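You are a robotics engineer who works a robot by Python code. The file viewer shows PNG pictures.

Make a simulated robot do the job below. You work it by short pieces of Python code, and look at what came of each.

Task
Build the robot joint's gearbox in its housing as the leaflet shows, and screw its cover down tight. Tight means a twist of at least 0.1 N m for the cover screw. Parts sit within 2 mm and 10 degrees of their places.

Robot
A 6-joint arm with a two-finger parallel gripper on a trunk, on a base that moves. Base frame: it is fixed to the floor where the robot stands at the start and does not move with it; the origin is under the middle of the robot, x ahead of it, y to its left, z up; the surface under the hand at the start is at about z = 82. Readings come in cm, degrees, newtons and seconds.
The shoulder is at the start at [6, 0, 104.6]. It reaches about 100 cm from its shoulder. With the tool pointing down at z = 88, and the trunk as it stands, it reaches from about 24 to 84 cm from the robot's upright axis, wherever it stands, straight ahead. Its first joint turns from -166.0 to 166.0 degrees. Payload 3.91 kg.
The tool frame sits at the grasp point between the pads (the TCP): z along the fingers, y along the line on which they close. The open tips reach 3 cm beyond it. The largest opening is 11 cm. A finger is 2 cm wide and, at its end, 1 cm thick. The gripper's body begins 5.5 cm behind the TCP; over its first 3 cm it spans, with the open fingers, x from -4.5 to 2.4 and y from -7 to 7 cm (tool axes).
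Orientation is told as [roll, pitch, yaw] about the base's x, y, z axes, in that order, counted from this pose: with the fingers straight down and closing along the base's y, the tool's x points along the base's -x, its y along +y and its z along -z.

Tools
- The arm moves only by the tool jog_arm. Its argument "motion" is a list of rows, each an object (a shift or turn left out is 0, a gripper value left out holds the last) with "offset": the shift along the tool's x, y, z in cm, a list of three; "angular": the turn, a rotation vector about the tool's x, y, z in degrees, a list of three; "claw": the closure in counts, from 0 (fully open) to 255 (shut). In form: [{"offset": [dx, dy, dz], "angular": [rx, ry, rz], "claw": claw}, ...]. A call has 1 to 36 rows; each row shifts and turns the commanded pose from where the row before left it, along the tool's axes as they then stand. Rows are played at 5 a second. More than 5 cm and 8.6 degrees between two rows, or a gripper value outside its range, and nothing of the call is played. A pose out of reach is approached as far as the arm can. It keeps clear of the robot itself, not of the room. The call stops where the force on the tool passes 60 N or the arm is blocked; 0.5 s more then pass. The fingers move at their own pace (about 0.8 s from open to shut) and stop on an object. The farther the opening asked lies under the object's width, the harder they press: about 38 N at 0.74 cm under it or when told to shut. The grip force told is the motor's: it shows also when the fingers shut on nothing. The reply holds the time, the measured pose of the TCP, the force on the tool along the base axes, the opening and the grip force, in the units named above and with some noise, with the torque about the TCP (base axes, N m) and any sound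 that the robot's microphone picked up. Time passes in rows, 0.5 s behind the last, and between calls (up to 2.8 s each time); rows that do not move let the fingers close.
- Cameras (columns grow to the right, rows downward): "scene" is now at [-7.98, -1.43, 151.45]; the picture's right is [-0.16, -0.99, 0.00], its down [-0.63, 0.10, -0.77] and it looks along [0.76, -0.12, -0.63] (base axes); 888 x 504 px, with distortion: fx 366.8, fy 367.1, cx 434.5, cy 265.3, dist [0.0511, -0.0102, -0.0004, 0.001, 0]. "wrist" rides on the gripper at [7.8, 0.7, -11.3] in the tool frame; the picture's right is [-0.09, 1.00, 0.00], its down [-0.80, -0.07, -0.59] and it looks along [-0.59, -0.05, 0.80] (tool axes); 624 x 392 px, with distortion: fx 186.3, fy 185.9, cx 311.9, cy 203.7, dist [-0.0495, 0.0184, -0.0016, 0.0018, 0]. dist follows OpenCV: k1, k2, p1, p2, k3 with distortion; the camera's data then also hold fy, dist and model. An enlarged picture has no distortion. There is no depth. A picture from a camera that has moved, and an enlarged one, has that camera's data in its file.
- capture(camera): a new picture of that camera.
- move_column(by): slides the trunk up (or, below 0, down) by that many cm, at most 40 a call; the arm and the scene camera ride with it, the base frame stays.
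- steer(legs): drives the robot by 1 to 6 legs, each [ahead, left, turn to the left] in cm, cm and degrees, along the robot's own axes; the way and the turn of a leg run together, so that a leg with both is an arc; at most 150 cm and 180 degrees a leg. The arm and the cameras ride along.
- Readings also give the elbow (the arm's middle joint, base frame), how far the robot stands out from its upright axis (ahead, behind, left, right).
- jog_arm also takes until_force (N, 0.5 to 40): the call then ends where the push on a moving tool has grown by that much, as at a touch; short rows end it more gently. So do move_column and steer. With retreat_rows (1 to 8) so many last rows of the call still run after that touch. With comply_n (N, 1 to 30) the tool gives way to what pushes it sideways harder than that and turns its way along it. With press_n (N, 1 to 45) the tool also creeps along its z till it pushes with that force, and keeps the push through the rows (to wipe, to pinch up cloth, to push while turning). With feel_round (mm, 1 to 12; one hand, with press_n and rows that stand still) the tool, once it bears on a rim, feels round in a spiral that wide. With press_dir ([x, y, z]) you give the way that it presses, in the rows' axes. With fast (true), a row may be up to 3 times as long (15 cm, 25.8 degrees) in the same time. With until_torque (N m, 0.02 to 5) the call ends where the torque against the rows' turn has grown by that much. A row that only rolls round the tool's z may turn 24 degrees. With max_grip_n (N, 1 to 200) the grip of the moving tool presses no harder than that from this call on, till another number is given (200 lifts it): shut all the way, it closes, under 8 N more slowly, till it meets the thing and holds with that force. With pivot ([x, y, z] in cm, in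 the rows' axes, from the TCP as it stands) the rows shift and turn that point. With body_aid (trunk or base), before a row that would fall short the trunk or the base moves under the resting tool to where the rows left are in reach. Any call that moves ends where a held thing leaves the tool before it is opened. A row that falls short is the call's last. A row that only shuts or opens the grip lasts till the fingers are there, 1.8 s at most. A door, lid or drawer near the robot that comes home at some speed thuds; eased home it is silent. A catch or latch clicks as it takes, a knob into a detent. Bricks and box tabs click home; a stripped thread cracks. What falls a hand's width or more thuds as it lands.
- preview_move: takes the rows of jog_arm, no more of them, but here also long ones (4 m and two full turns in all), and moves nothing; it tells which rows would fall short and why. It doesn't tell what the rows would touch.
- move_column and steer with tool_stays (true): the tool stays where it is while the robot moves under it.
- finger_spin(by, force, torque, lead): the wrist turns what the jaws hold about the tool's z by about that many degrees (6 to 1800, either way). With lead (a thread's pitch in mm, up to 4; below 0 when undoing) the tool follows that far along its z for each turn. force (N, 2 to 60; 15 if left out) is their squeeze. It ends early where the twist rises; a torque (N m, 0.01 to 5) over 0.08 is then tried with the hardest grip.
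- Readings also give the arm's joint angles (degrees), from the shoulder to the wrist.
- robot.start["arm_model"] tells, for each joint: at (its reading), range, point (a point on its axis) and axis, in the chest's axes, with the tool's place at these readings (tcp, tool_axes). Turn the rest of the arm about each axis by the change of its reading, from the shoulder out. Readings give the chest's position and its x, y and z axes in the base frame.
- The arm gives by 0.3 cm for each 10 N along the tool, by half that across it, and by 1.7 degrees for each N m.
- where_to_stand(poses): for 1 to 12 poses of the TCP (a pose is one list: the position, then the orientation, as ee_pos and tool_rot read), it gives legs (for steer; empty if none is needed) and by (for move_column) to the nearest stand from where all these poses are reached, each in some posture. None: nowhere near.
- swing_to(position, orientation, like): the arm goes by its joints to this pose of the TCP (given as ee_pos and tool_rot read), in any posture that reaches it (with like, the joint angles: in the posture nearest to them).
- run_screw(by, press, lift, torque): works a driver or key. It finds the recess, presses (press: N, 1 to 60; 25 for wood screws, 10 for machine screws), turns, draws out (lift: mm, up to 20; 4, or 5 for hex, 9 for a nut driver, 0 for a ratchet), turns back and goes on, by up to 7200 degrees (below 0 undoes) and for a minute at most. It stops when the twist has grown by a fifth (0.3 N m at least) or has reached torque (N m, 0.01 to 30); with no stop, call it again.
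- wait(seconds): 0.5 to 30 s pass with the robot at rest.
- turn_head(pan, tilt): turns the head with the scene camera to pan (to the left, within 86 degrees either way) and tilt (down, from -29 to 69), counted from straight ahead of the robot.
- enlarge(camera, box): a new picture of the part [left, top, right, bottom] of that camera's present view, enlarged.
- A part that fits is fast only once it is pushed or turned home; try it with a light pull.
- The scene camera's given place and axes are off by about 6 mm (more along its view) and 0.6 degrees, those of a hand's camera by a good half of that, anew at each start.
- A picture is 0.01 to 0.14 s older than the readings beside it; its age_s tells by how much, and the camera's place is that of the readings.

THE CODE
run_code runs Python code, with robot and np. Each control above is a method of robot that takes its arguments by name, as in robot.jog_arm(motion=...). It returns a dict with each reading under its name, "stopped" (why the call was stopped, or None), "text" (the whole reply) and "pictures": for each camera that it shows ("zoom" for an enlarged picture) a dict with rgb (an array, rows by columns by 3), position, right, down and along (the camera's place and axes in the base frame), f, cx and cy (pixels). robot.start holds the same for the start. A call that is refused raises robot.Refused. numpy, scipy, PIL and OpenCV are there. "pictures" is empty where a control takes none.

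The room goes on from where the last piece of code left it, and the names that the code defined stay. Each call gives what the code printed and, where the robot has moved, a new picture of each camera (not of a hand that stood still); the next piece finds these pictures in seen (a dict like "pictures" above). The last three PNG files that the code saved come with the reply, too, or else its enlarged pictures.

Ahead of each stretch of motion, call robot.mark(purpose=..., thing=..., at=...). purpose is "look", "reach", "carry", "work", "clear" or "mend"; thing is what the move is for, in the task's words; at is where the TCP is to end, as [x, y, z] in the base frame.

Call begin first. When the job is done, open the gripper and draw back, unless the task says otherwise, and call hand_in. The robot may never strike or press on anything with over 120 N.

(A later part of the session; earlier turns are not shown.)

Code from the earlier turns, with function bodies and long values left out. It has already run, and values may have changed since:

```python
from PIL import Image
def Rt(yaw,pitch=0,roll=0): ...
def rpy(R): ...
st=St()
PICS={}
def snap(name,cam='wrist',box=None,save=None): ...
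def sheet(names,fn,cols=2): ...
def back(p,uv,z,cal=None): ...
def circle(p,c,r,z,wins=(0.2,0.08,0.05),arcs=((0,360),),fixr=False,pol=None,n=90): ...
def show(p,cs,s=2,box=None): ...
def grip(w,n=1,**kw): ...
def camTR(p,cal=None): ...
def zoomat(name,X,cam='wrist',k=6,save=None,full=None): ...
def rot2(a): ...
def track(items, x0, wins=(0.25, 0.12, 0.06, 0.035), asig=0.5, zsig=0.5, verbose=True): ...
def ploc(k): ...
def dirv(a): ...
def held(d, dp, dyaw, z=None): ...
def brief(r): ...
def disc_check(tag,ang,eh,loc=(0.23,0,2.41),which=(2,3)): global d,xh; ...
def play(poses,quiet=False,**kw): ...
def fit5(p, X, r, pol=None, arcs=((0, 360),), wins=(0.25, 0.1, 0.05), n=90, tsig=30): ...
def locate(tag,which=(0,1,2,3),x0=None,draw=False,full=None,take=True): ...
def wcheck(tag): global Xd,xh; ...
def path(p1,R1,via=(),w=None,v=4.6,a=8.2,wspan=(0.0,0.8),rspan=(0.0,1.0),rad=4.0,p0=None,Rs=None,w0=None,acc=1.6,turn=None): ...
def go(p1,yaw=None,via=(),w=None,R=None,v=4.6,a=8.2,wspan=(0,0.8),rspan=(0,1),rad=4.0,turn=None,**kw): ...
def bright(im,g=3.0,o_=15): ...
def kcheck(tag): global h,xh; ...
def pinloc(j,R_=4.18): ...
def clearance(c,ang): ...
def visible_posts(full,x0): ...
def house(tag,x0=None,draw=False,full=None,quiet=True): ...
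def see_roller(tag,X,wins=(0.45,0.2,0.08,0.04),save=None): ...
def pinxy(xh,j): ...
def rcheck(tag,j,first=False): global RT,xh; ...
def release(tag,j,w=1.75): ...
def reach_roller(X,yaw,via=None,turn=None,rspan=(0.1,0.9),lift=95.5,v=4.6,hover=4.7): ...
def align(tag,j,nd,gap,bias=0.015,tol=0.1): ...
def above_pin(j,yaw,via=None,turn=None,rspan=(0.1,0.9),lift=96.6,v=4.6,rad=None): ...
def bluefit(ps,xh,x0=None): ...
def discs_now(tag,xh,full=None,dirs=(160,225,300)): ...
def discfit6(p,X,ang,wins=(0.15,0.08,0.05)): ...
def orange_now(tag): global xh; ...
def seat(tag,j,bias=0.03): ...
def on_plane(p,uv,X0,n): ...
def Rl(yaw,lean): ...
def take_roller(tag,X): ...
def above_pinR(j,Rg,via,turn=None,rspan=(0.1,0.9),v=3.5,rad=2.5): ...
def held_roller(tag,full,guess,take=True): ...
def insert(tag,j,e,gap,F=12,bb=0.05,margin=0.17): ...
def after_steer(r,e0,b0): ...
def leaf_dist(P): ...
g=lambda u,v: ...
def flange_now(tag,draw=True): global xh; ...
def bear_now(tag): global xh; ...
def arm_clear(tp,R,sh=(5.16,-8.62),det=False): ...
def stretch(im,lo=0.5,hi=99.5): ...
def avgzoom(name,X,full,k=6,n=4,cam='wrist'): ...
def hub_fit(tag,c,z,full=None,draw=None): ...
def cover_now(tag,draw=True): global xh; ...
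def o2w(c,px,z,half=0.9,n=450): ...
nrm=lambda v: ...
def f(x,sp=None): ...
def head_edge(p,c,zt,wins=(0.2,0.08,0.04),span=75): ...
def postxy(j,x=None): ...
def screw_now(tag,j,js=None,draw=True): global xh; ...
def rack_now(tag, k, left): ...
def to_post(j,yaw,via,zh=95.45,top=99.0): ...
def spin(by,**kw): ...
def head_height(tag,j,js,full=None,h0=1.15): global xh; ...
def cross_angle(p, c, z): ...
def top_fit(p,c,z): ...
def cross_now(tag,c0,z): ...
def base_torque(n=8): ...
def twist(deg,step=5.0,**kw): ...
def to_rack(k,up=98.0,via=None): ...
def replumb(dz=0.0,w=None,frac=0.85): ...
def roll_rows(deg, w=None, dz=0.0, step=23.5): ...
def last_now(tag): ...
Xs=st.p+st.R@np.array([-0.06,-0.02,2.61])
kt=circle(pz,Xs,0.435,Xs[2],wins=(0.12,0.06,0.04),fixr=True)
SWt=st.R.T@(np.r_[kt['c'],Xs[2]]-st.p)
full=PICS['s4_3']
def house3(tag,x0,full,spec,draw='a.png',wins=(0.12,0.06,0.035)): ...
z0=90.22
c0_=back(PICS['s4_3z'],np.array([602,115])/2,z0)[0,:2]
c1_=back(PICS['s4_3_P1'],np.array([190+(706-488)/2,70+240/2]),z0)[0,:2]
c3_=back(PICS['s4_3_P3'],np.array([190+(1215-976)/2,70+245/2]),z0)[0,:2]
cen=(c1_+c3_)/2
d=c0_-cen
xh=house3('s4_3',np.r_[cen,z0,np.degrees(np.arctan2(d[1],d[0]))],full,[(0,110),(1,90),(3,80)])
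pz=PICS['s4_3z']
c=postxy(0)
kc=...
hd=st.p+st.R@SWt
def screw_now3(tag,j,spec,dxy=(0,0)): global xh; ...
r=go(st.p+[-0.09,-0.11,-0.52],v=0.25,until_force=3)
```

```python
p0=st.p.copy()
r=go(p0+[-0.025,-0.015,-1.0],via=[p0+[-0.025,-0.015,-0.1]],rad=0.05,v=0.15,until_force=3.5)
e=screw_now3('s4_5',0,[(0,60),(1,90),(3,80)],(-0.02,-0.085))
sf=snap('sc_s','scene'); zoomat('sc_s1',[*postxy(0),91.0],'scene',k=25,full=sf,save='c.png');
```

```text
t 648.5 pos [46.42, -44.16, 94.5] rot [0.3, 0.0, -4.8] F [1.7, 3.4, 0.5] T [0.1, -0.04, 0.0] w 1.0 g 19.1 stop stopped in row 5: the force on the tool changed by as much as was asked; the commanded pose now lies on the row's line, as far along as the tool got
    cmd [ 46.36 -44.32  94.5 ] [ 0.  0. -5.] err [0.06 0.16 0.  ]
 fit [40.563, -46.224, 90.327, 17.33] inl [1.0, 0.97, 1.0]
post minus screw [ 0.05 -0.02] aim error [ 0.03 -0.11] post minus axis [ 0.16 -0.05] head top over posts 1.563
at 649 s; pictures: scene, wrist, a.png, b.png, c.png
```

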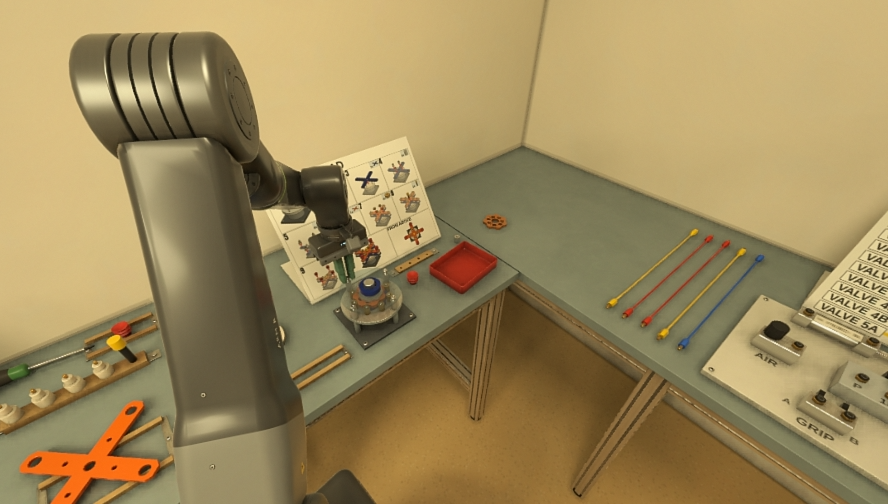

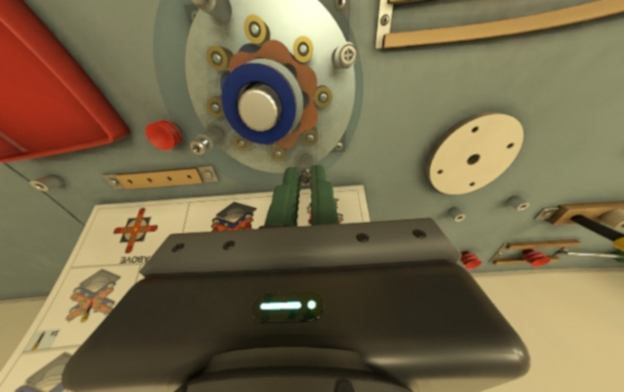

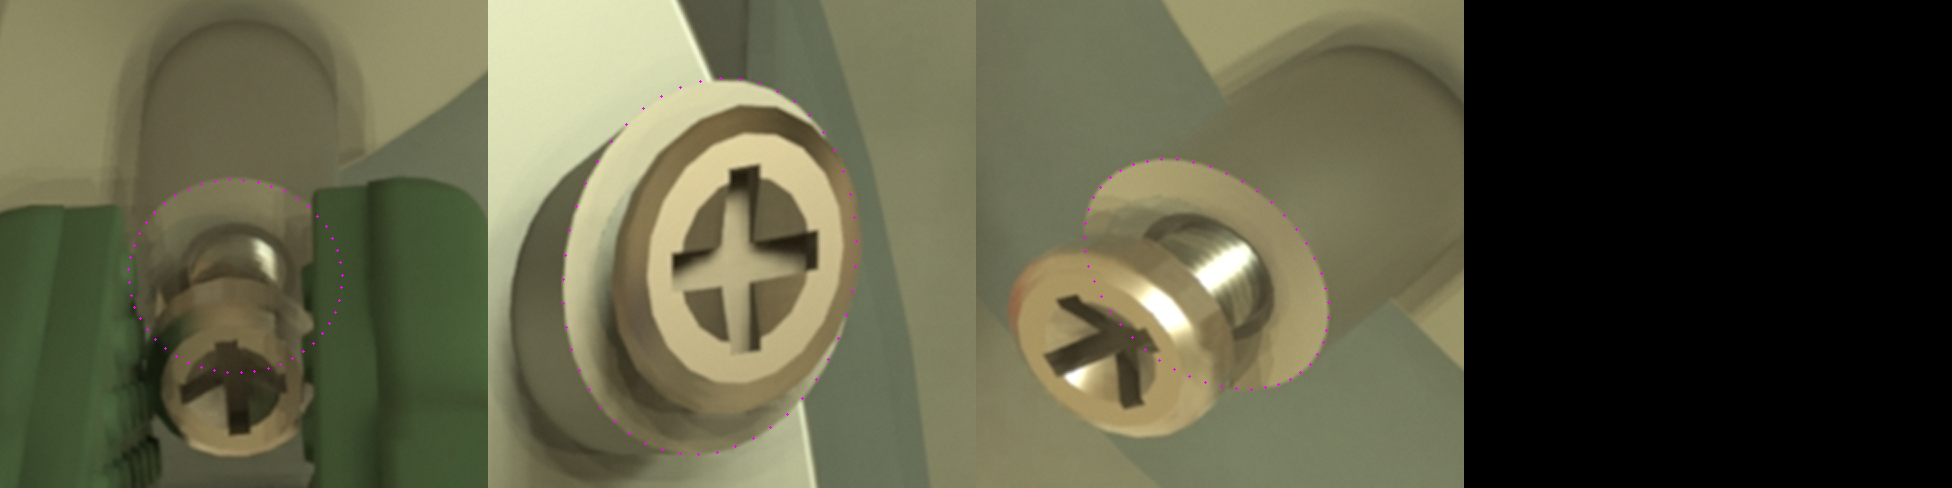

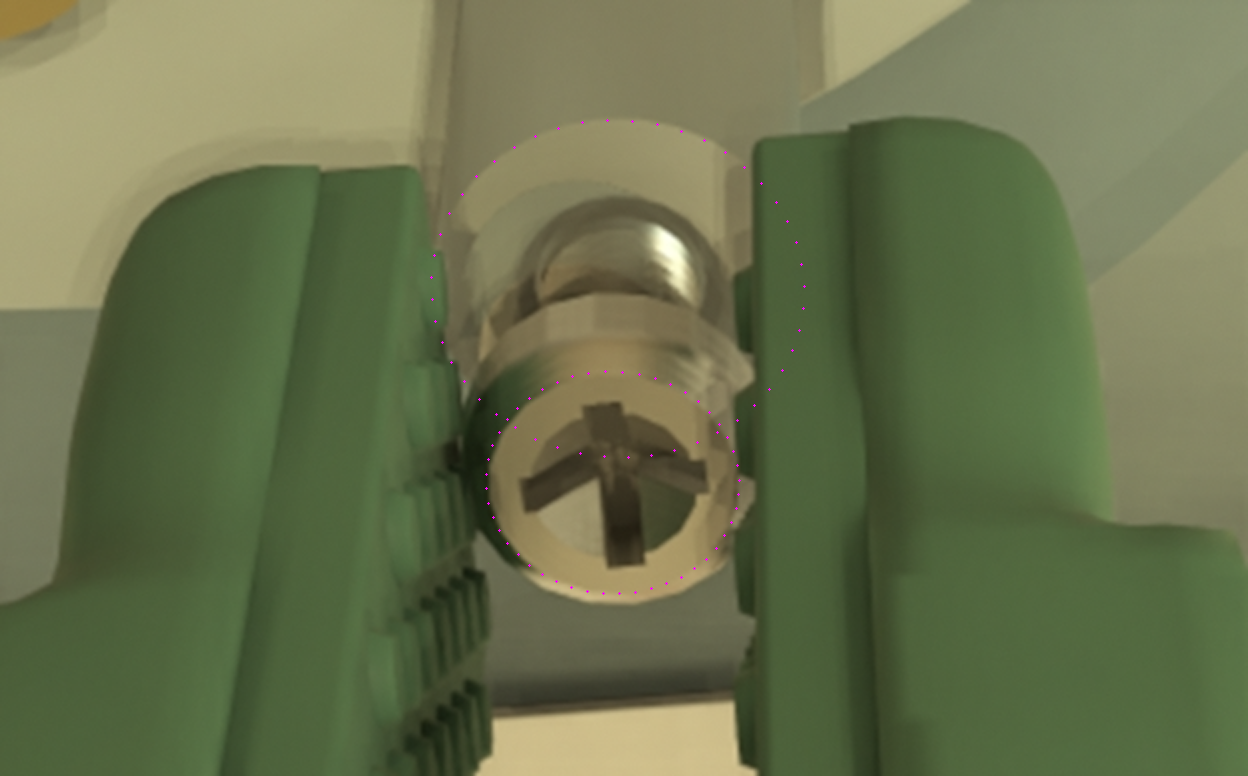

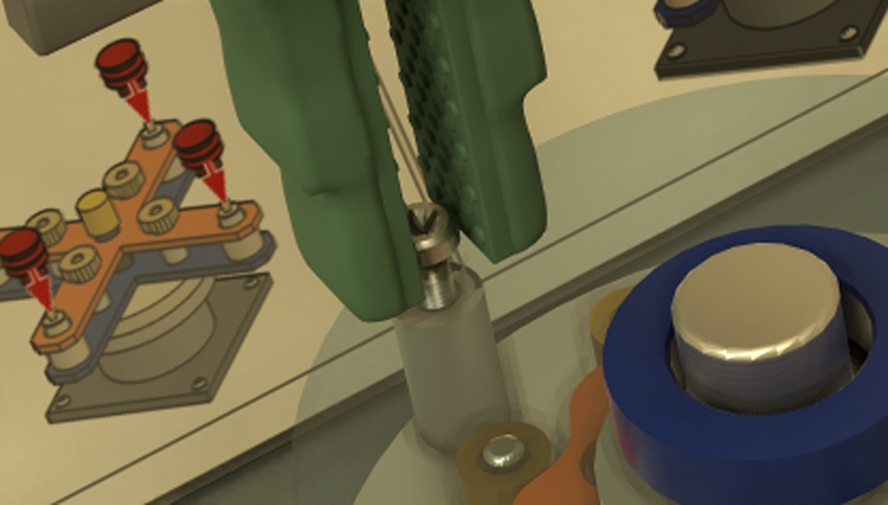

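```python
robot.mark(purpose='work',thing='cover screw',at=[float(st.p[0]+0.11),float(st.p[1]),float(st.p[2]-0.37)])
r=play([(st.p+[0.11,0.02,0.0],st.R.copy(),1.8)])
e=screw_now3('s4_6',0,[(0,60),(1,90),(3,80)])
```

```text
t 649.4 pos [46.47, -44.2, 94.46] rot [-0.1, 0.0, -4.8] F [0.5, 0.1, 0.1] T [0.02, -0.01, 0.0] w 1.78 g 0.1 stop 
    cmd [ 46.47 -44.3   94.5 ] [ 0.  0. -5.] err [-0.    0.1  -0.04]
 fit [40.656, -46.324, 90.408, 16.927] inl [0.46, 0.89, 0.44]
post minus screw [ 0.05 -0.18] aim error [ 0.05 -0.18] post minus axis [ 0.15 -0.21] head top over posts 1.482
at 649 s; pictures: scene, wrist, a.png, b.png
```

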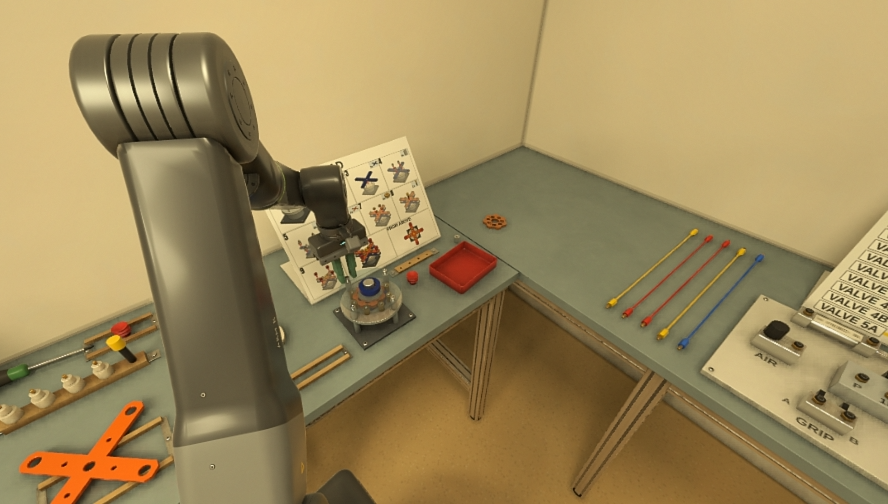

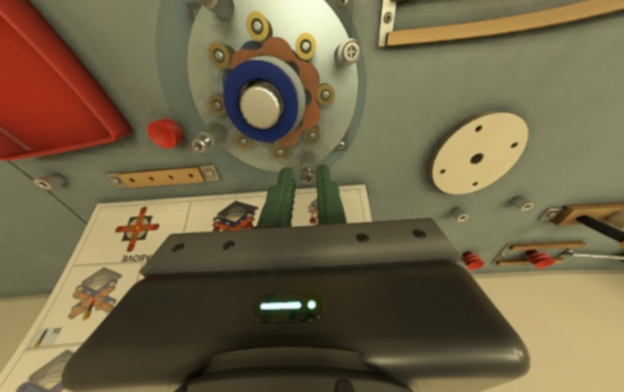

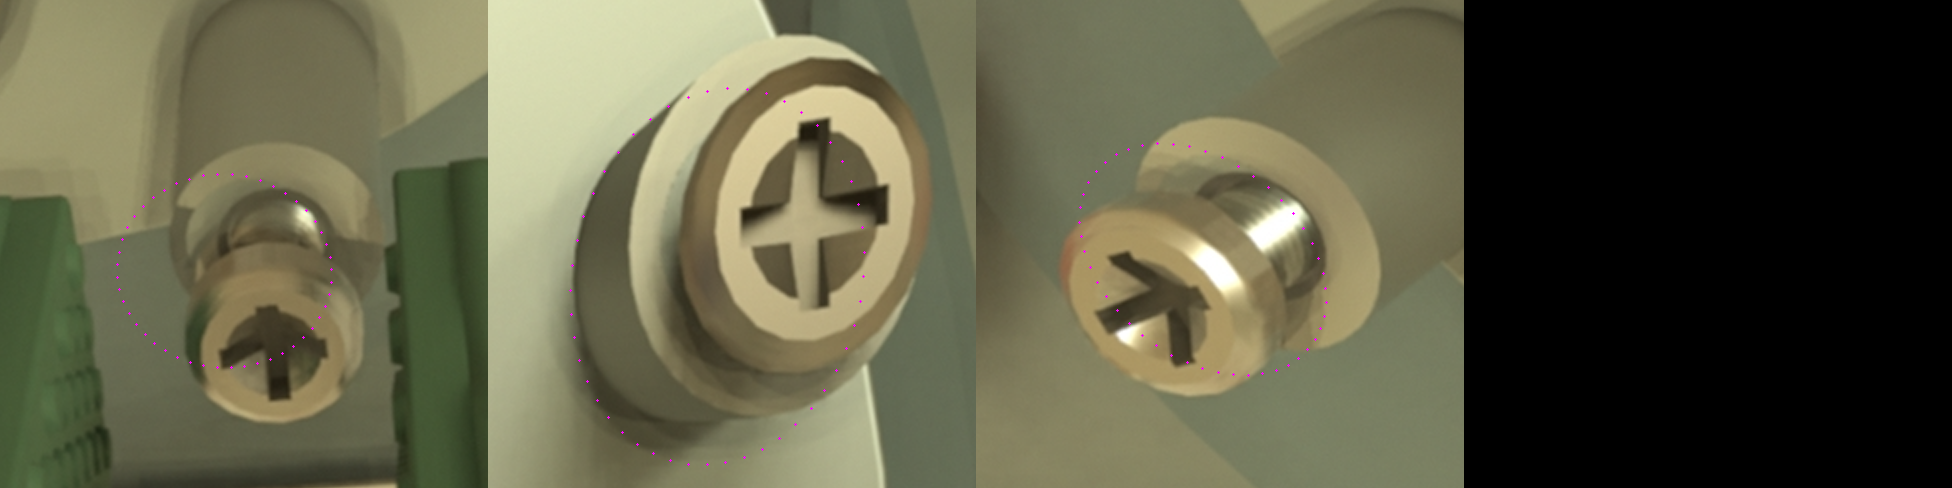

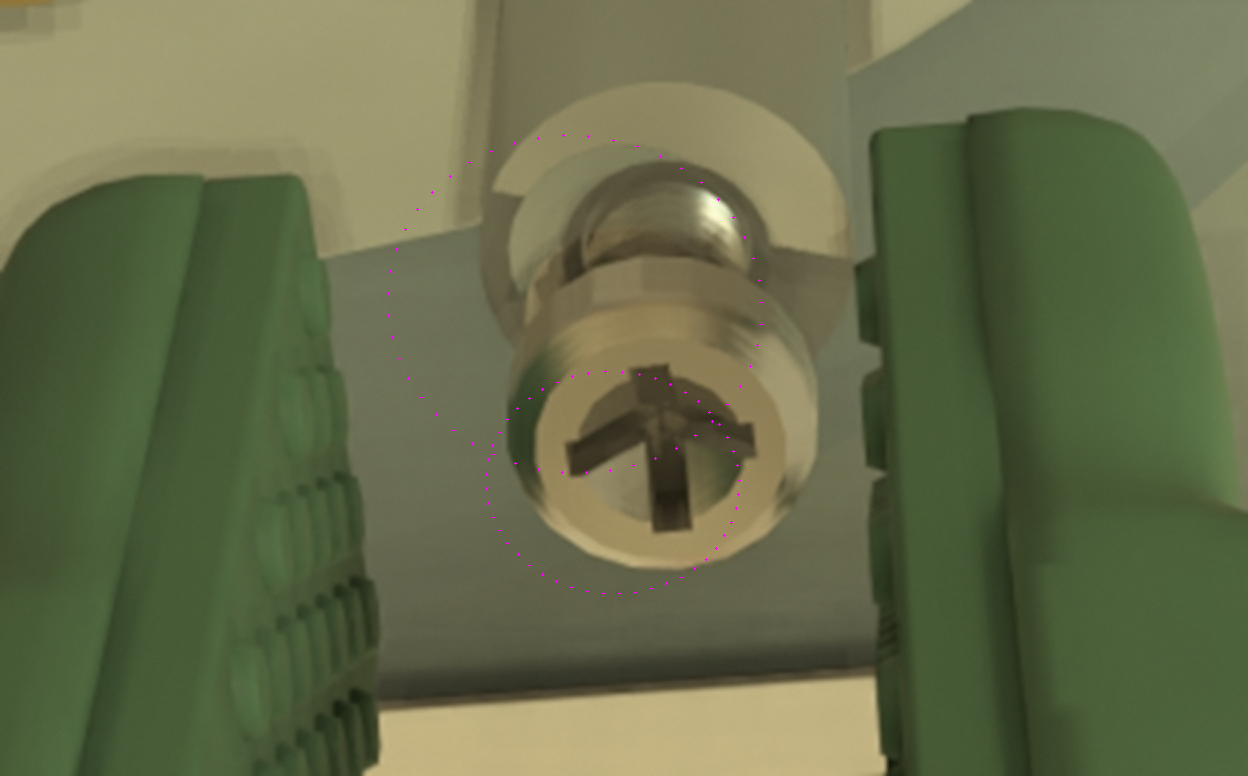

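```python
r=play([(st.p+[0.0,0.115,0.0],st.R.copy(),1.8)])
full=snap('s4_7'); pz=avgzoom('s4_7z',st.p+st.R@np.array([0,0,3.2]),full,k=12,n=2)
Xs=st.p+st.R@np.array([0,0,2.6]); kt=circle(pz,Xs,0.435,Xs[2],wins=(0.15,0.08,0.04),fixr=True); off=st.R.T@(np.r_[kt['c'],Xs[2]]-st.p); print(off,kt['inl'])
show(pz,[kt],1).save('a.png')
if np.linalg.norm(off[:2])<0.13:
    r=spin(1800,lead=0.7,force=18,torque=0.09)
    full=snap('s4_8'); pz=avgzoom('s4_8z',st.p+st.R@np.array([0,0,3.2]),full,k=12,n=2); Image.fromarray(pz['rgb']).resize((1248,776),Image.BICUBIC).save('b.png')
    sf=snap('sc_s','scene'); zoomat('sc_s1',[46.5,-44.2,91.0],'scene',k=25,full=sf,save='c.png');
```

```text
t 650.0 pos [46.4, -44.1, 94.45] rot [-0.2, 0.0, -4.8] F [0.5, -0.8, 0.5] T [-0.02, -0.03, 0.03] w 1.78 g 0.0 stop 
    cmd [ 46.47 -44.18  94.5 ] [ 0.  0. -5.] err [-0.07  0.08 -0.05]
[0.04 0.01 2.6 ] 0.6222222222222222
t 717.6 pos [46.42, -44.05, 94.19] rot [-0.6, 0.0, 174.1] F [0.3, -0.6, 0.4] T [0.01, -0.01, -0.01] w 1.8 g 0.0 stop 
    mean force: [0.94, -0.6, 0.02] | fingers rolled: 1260.0 | strokes: 8
   cmd [ 46.47 -44.18  94.25] err [-0.05  0.13 -0.06]
at 718 s; pictures: scene, wrist, a.png, b.png, c.png
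```

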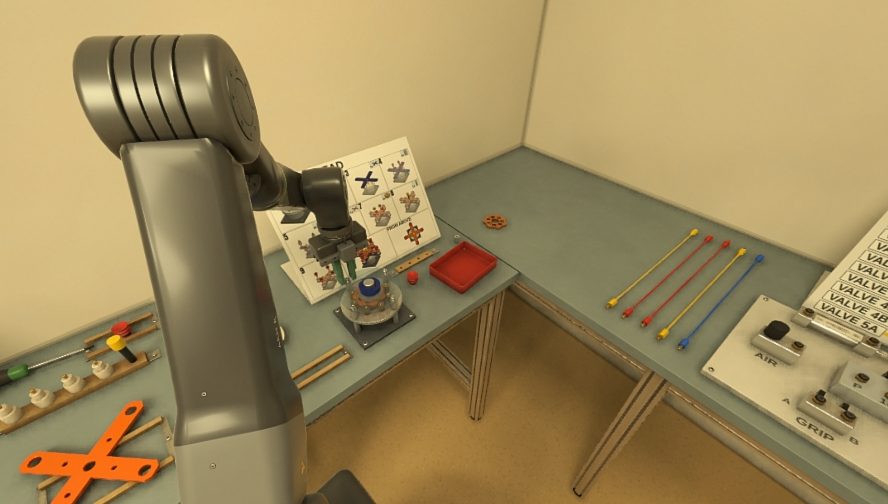

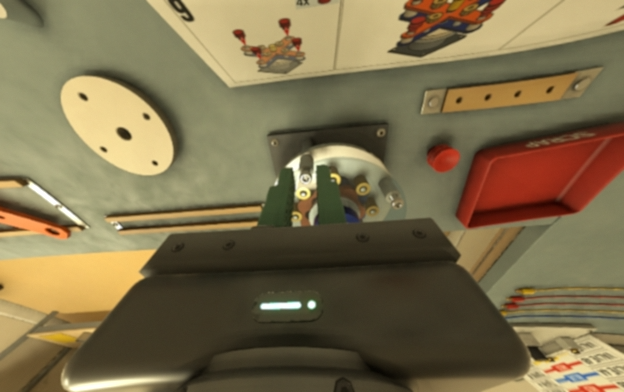

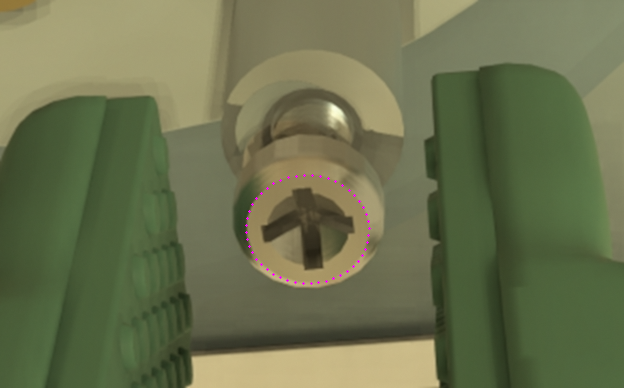

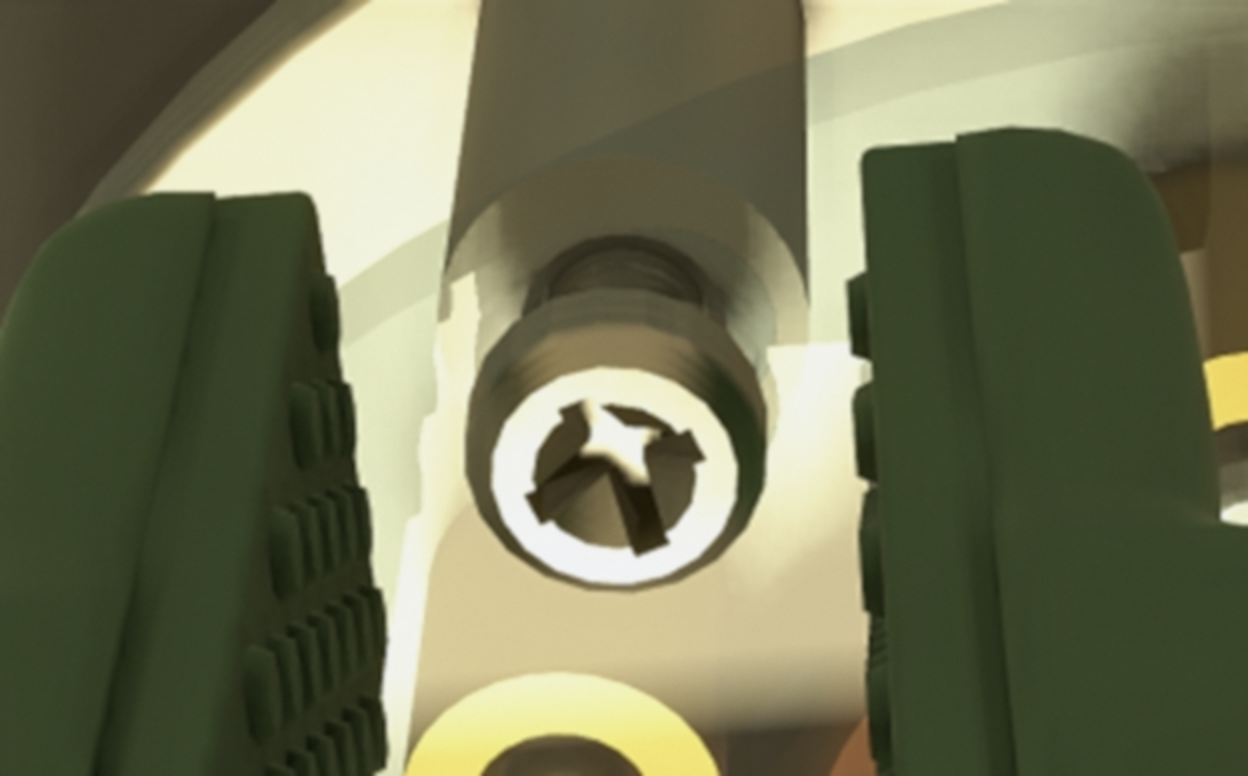

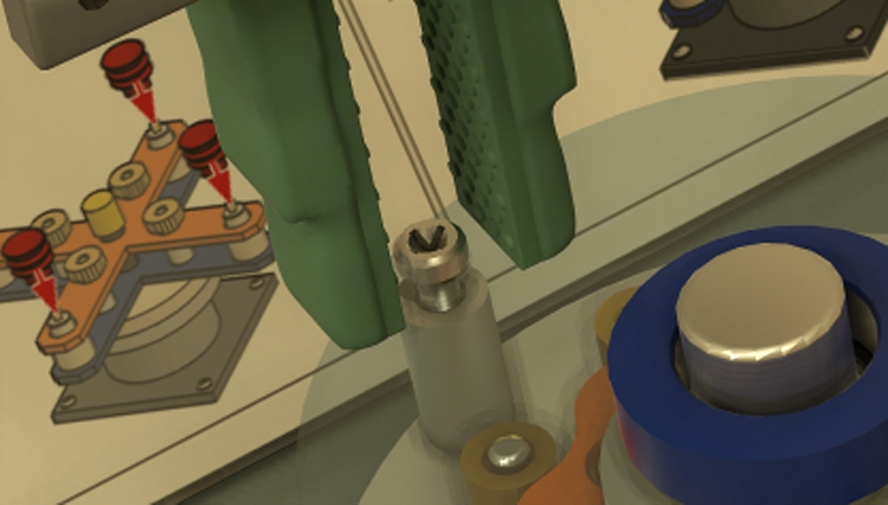

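```python
def cur_yaw():
    y=rpy(st.R)[2]; return y-360 if y>135 else y
def stroke(dz=0.0,top=115,bottom=-200,tq=0.07,wopen=1.8):
    rr=st.r['tool_rot']; f=0.8; st.R=Rt(rr[2],rr[1]*f,rr[0]*f)
    piv=st.p+st.R@np.array([0,0,2.9]); y0=cur_yaw(); q=piv-Rt(y0)@np.array([0,0,2.9])
    n=int(np.ceil(abs(top-y0)/23.5))
    P=[(q,Rt(y0),wopen)]+[(q,Rt(y0+(top-y0)*(i+1)/n),wopen) for i in range(n)]+[(q,Rt(top),0.0)]
    r=play(P,max_grip_n=200)
    if r['stopped']: return r
    return play(roll_rows(top-bottom,None,dz=dz,step=22),until_torque=tq)
r=stroke(dz=-0.03)
full=snap('s4_9'); pz=avgzoom('s4_9z',st.p+st.R@np.array([0,0,3.2]),full,k=12,n=2); Image.fromarray(pz['rgb']).resize((1248,776),Image.BICUBIC).save('b.png')
```

```text
t 721.3 pos [46.44, -44.07, 94.2] rot [-0.1, -0.1, 115.3] F [0.1, -0.5, -0.9] T [0.0, 0.03, -0.03] w 0.96 g 38.0 stop 
    cmd [ 46.48 -44.16  94.26] [  0.   0. 115.] err [-0.04  0.09 -0.06]
t 725.9 pos [46.45, -44.04, 94.18] rot [0.1, 0.0, 160.1] F [-0.4, -3.7, 0.4] T [-0.05, -0.06, -0.05] w 0.95 g 37.7 stop 
    cmd [ 46.48 -44.16  94.23] [  0.   0. 160.] err [-0.03  0.12 -0.05]
at 726 s; pictures: scene, wrist, b.png
```

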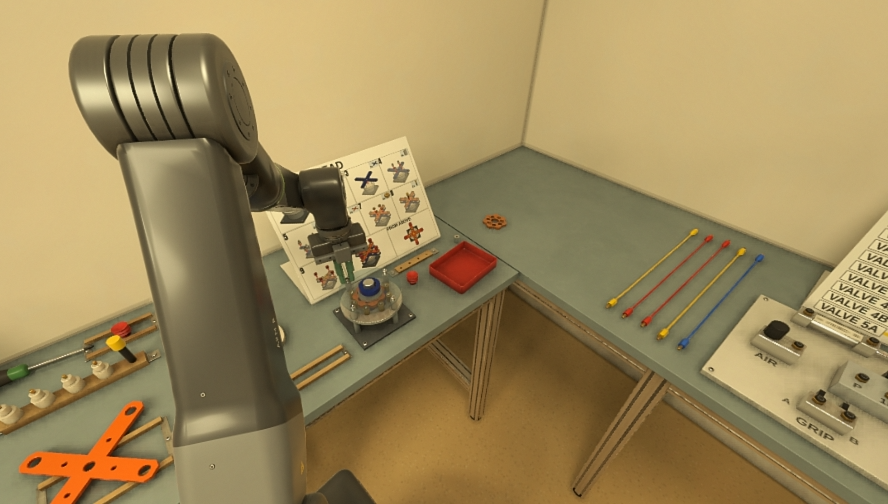

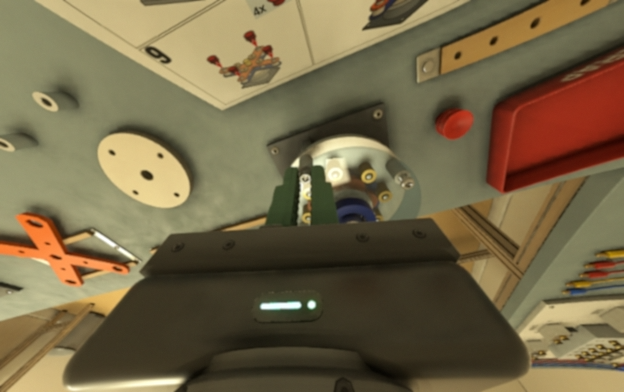

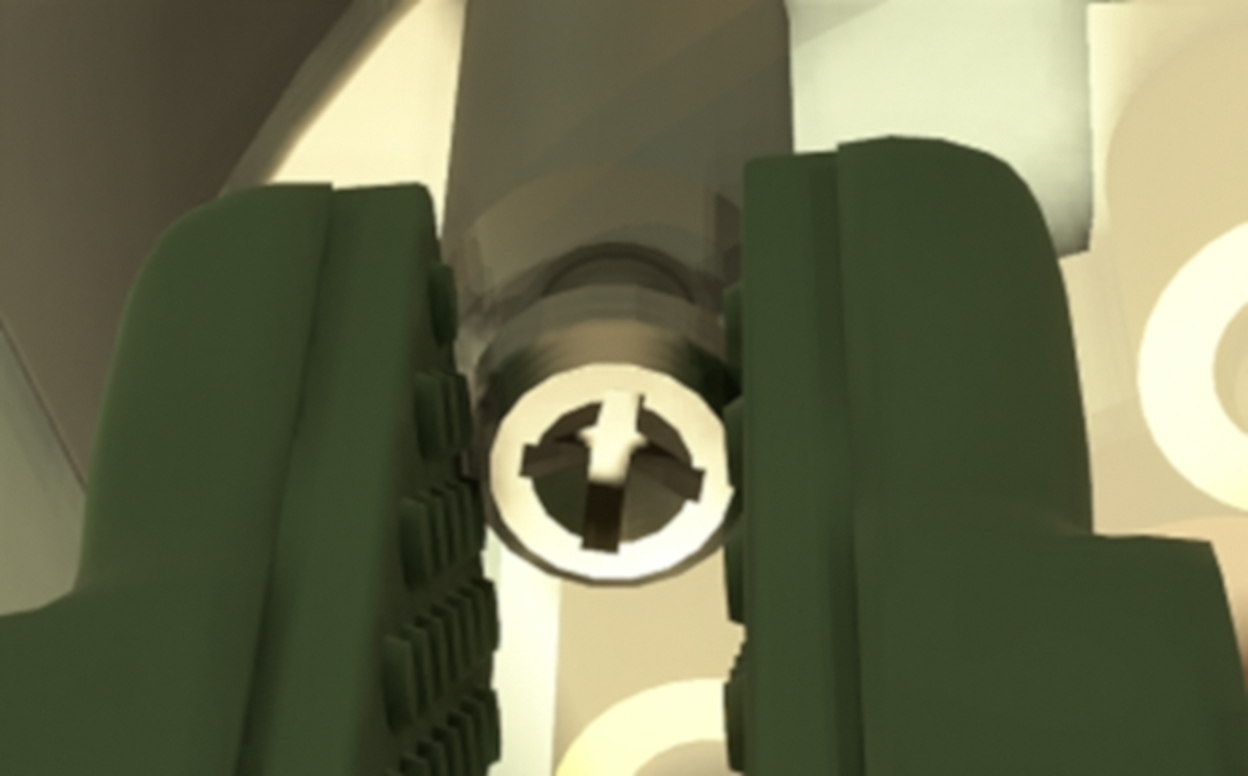

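```python
def stroke(dz=0.0,top=115,bottom=-200,tq=0.07,wopen=1.8,dxy=(0,0)):
    rr=st.r['tool_rot']; y0=cur_yaw(); q=st.p+np.r_[dxy,0]
    n=int(np.ceil(abs(top-y0)/23.5))
    P=[(q,Rt(y0),wopen)]+[(q,Rt(y0+(top-y0)*(i+1)/n),wopen) for i in range(n)]+[(q,Rt(top),0.0)]
    if st.w<1.3: P=[(st.p.copy(),st.R.copy(),wopen)]+P[1:]
    r=play(P,max_grip_n=200)
    if r['stopped']: return r
    return play(roll_rows(top-bottom,None,dz=dz,step=22),until_torque=tq)
r=stroke(dz=-0.02,dxy=(0,-0.03))
full=snap('s4_10'); pz=avgzoom('s4_10z',st.p+st.R@np.array([0,0,3.2]),full,k=12,n=2); Image.fromarray(pz['rgb']).resize((1248,776),Image.BICUBIC).save('b.png')
```

```text
t 731.0 pos [46.45, -44.07, 94.19] rot [0.0, 0.4, 115.2] F [3.8, 1.3, -0.4] T [0.02, -0.06, -0.02] w 0.95 g 37.9 stop 
    cmd [ 46.48 -44.19  94.23] [  0.   0. 115.] err [-0.03  0.12 -0.04]
t 732.0 pos [46.41, -44.1, 94.19] rot [-0.4, -0.1, 88.5] F [0.1, 1.6, -0.1] T [0.01, 0.02, 0.02] w 0.95 g 37.8 stop stopped in row 3: the torque grew by the amount asked; the commanded pose is now the measured one
    cmd [ 46.41 -44.1   94.19] [-0.4 -0.1 88.5] err [0. 0. 0.]
at 732 s; pictures: scene, wrist, b.png
```

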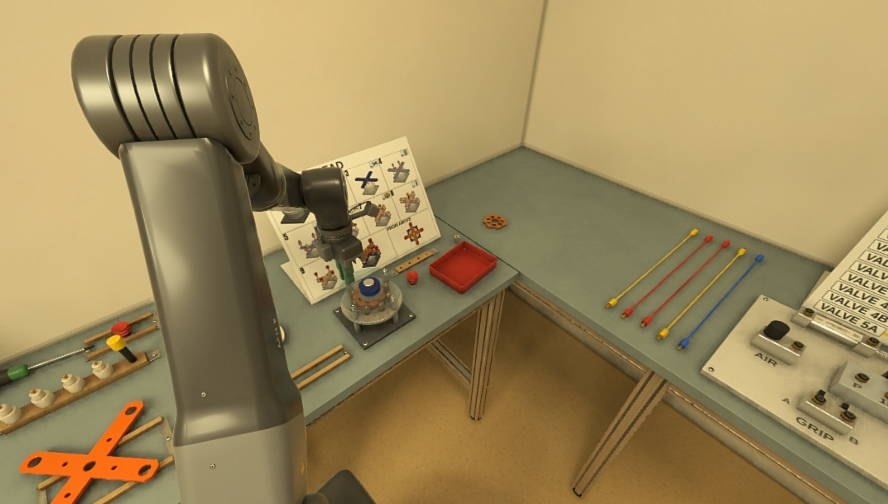

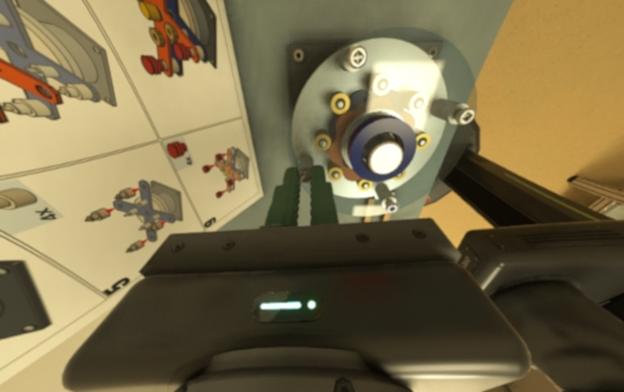

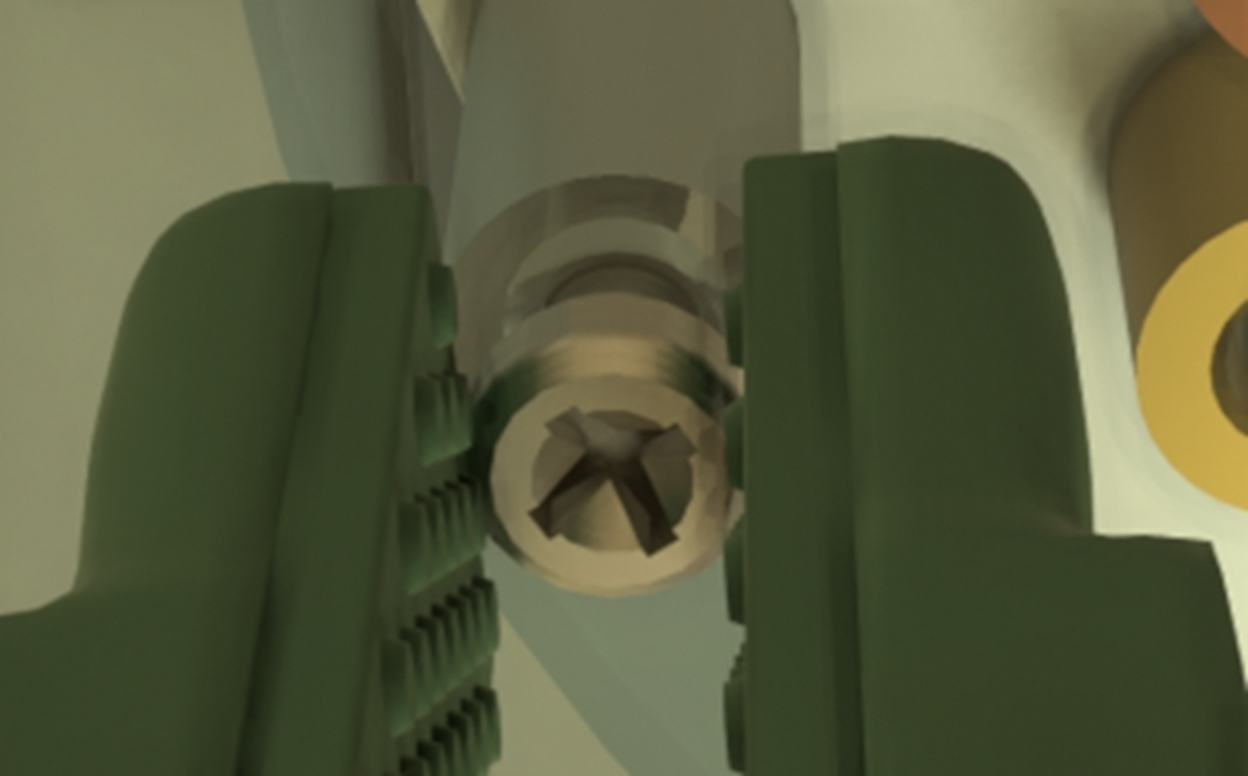

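```python
def cross_rel(tag,zt=2.75,save=None):
    full=snap(tag); Xs=st.p+st.R@np.array([0,-0.02,zt]); pz=avgzoom(tag+'z',st.p+st.R@np.array([0,0,3.2]),full,k=12,n=2)
    kt=circle(pz,Xs,0.435,Xs[2],wins=(0.15,0.08,0.04),fixr=True); a=(cross_angle(pz,kt['c'],Xs[2])-rpy(st.R)[2])%90
    print('   cross against the hand',round(a,1),'head in tool',st.R.T@(np.r_[kt['c'],Xs[2]]-st.p),round(kt['inl'],2))
    return show(pz,[kt],1)
i0=cross_rel('s4_11')
r=play(roll_rows(285,None,dz=-0.02,step=15),until_torque=0.085)
i1=cross_rel('s4_12'); sheet([i0,i1],'a.png',2)
```

```text
cross against the hand 28.2 head in tool [0.01 0.02 2.75] 0.63
t 736.2 pos [46.42, -44.03, 94.19] rot [0.3, 0.1, -99.6] F [-0.7, 1.5, 0.0] T [0.07, 0.01, -0.03] w 0.95 g 38.3 stop stopped in row 13: the torque grew by the amount asked; the commanded pose is now the measured one
    cmd [ 46.42 -44.03  94.19] [  0.3   0.1 -99.6] err [0. 0. 0.]
   cross against the hand 44.2 head in tool [ 0.06 -0.11  2.75] 0.47
at 736 s; pictures: scene, wrist, a.png
```

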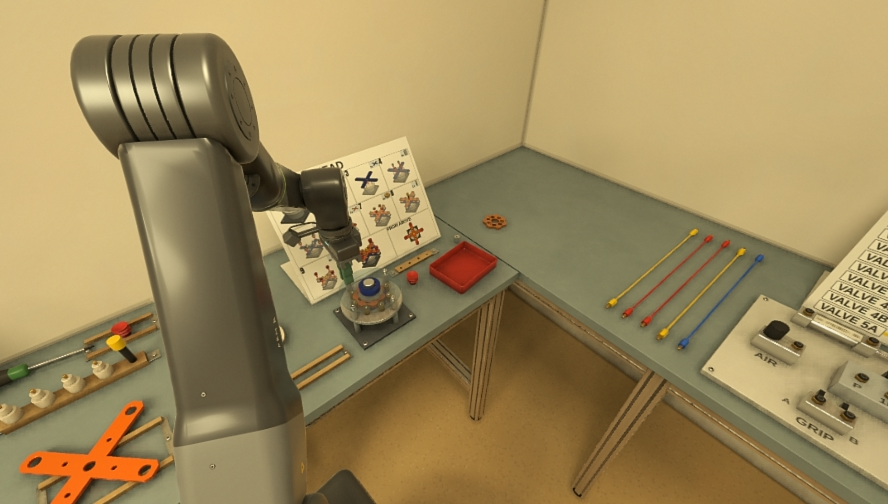

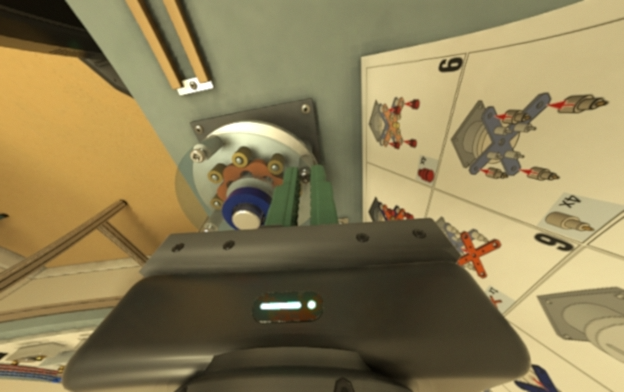

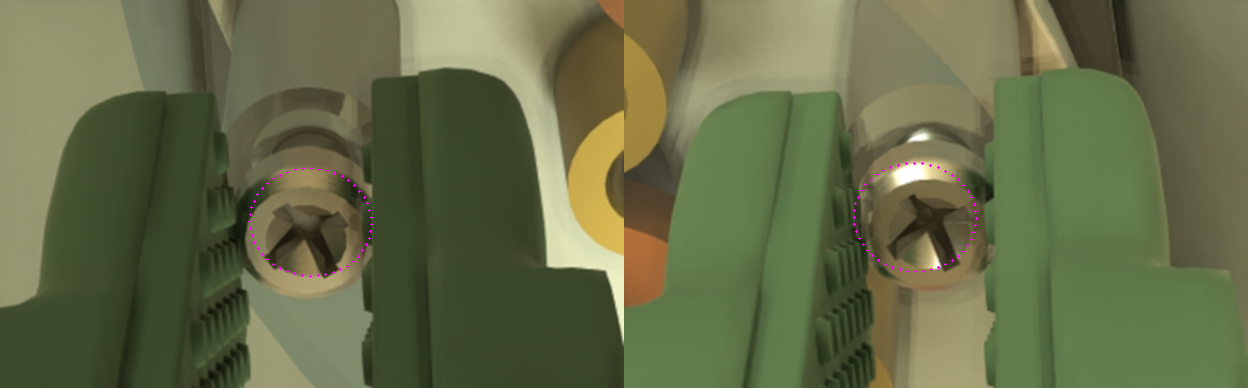

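```python
def headpic(tag):
    full=snap(tag); pz=avgzoom(tag+'z',st.p+st.R@np.array([0,0,3.2]),full,k=12,n=2); return Image.fromarray(pz['rgb'])
i0=headpic('s4_13')
r=play(roll_rows(60,None,step=10))
i1=headpic('s4_14'); sheet([i0,i1],'a.png',2)
```

```text
t 737.8 pos [46.37, -44.05, 94.19] rot [0.3, 0.2, -159.3] F [-1.9, 1.1, 0.7] T [0.06, 0.03, 0.1] w 0.98 g 38.2 stop 
    cmd [ 46.42 -44.03  94.19] [   0.06    0.31 -159.6 ] err [-0.05 -0.02  0.  ]
at 738 s; pictures: scene, wrist, a.png
```

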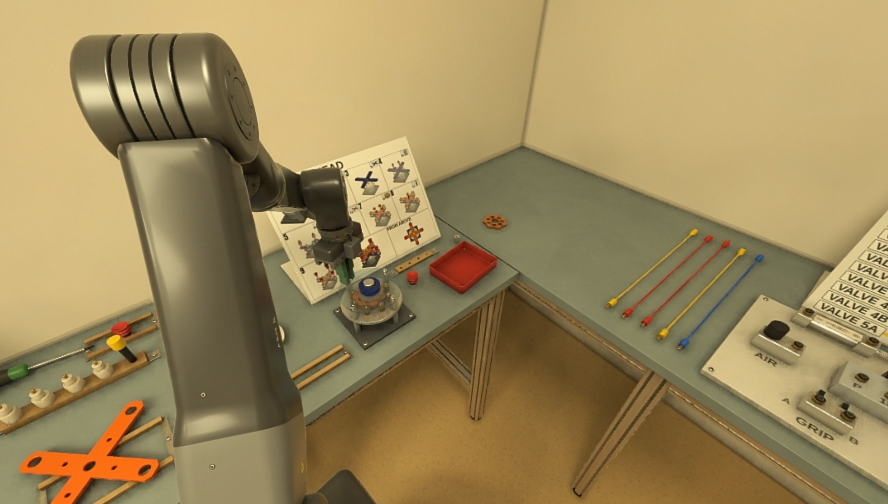

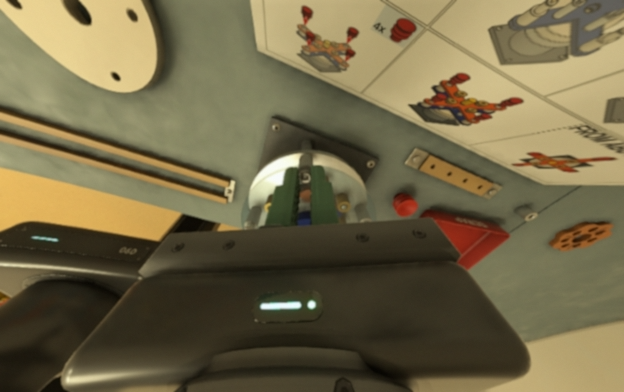

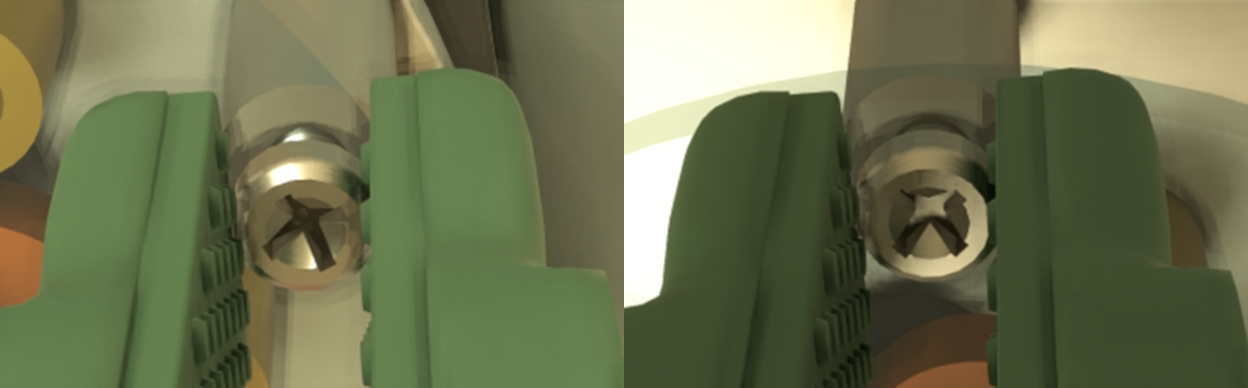

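```python
robot.mark(purpose='clear',thing='cover screw',at=[float(st.p[0]),float(st.p[1]),96.0])
p0=st.p.copy(); y0=cur_yaw()
g=np.array([42.33,-51.87,95.5])
P=[(p0,st.R.copy(),2.0),(p0+[0,0,0.7],st.R.copy(),2.0)]+path(g,Rt(-50),via=[p0+[0,0,2.0],[46.2,-49.2,96.3],[g[0]+0.5,g[1]+0.2,96.3]],p0=p0+[0,0,0.7],rad=1.5,v=2.0,w=2.0,w0=2.0,turn=-50-y0,a=8.4)
print([np.round(q,1).tolist() for q,Q,w in P])
robot.mark(purpose='reach',thing='cover screw',at=[42.33,-51.87,94.35])
r=play(P)
full=snap('s5_0'); pz=avgzoom('s5_0z',[g[0],g[1],91.0],full,k=10,n=2)
show(pz,[(g[0],g[1],90.27,0.702),(g[0],g[1],90.27+1.38,0.435)],2).save('a.png')
```

```text
[[46.4, -44.0, 94.2], [46.4, -44.0, 94.9], [46.4, -44.1, 95.5], [46.4, -44.7, 96.1], [46.4, -45.4, 96.2], [46.3, -46.2, 96.2], [46.3, -47.0, 96.3], [46.3, -47.8, 96.3], [46.1, -48.6, 96.3], [45.8, -49.3, 96.3], [45.2, -49.9, 96.3], [44.6, -50.4, 96.3], [44.0, -50.8, 96.3], [43.3, -51.3, 96.2], [42.7, -51.7, 95.9], [42.3, -51.9, 95.5]]
t 741.9 pos [42.28, -51.98, 95.51] rot [0.2, -0.5, -50.1] F [-0.3, 0.1, -0.7] T [-0.01, 0.0, 0.01] w 1.94 g 0.1 stop 
    cmd [ 42.33 -51.87  95.5 ] [  0.   0. -50.] err [-0.05 -0.11  0.01]
at 742 s; pictures: scene, wrist, a.png
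```

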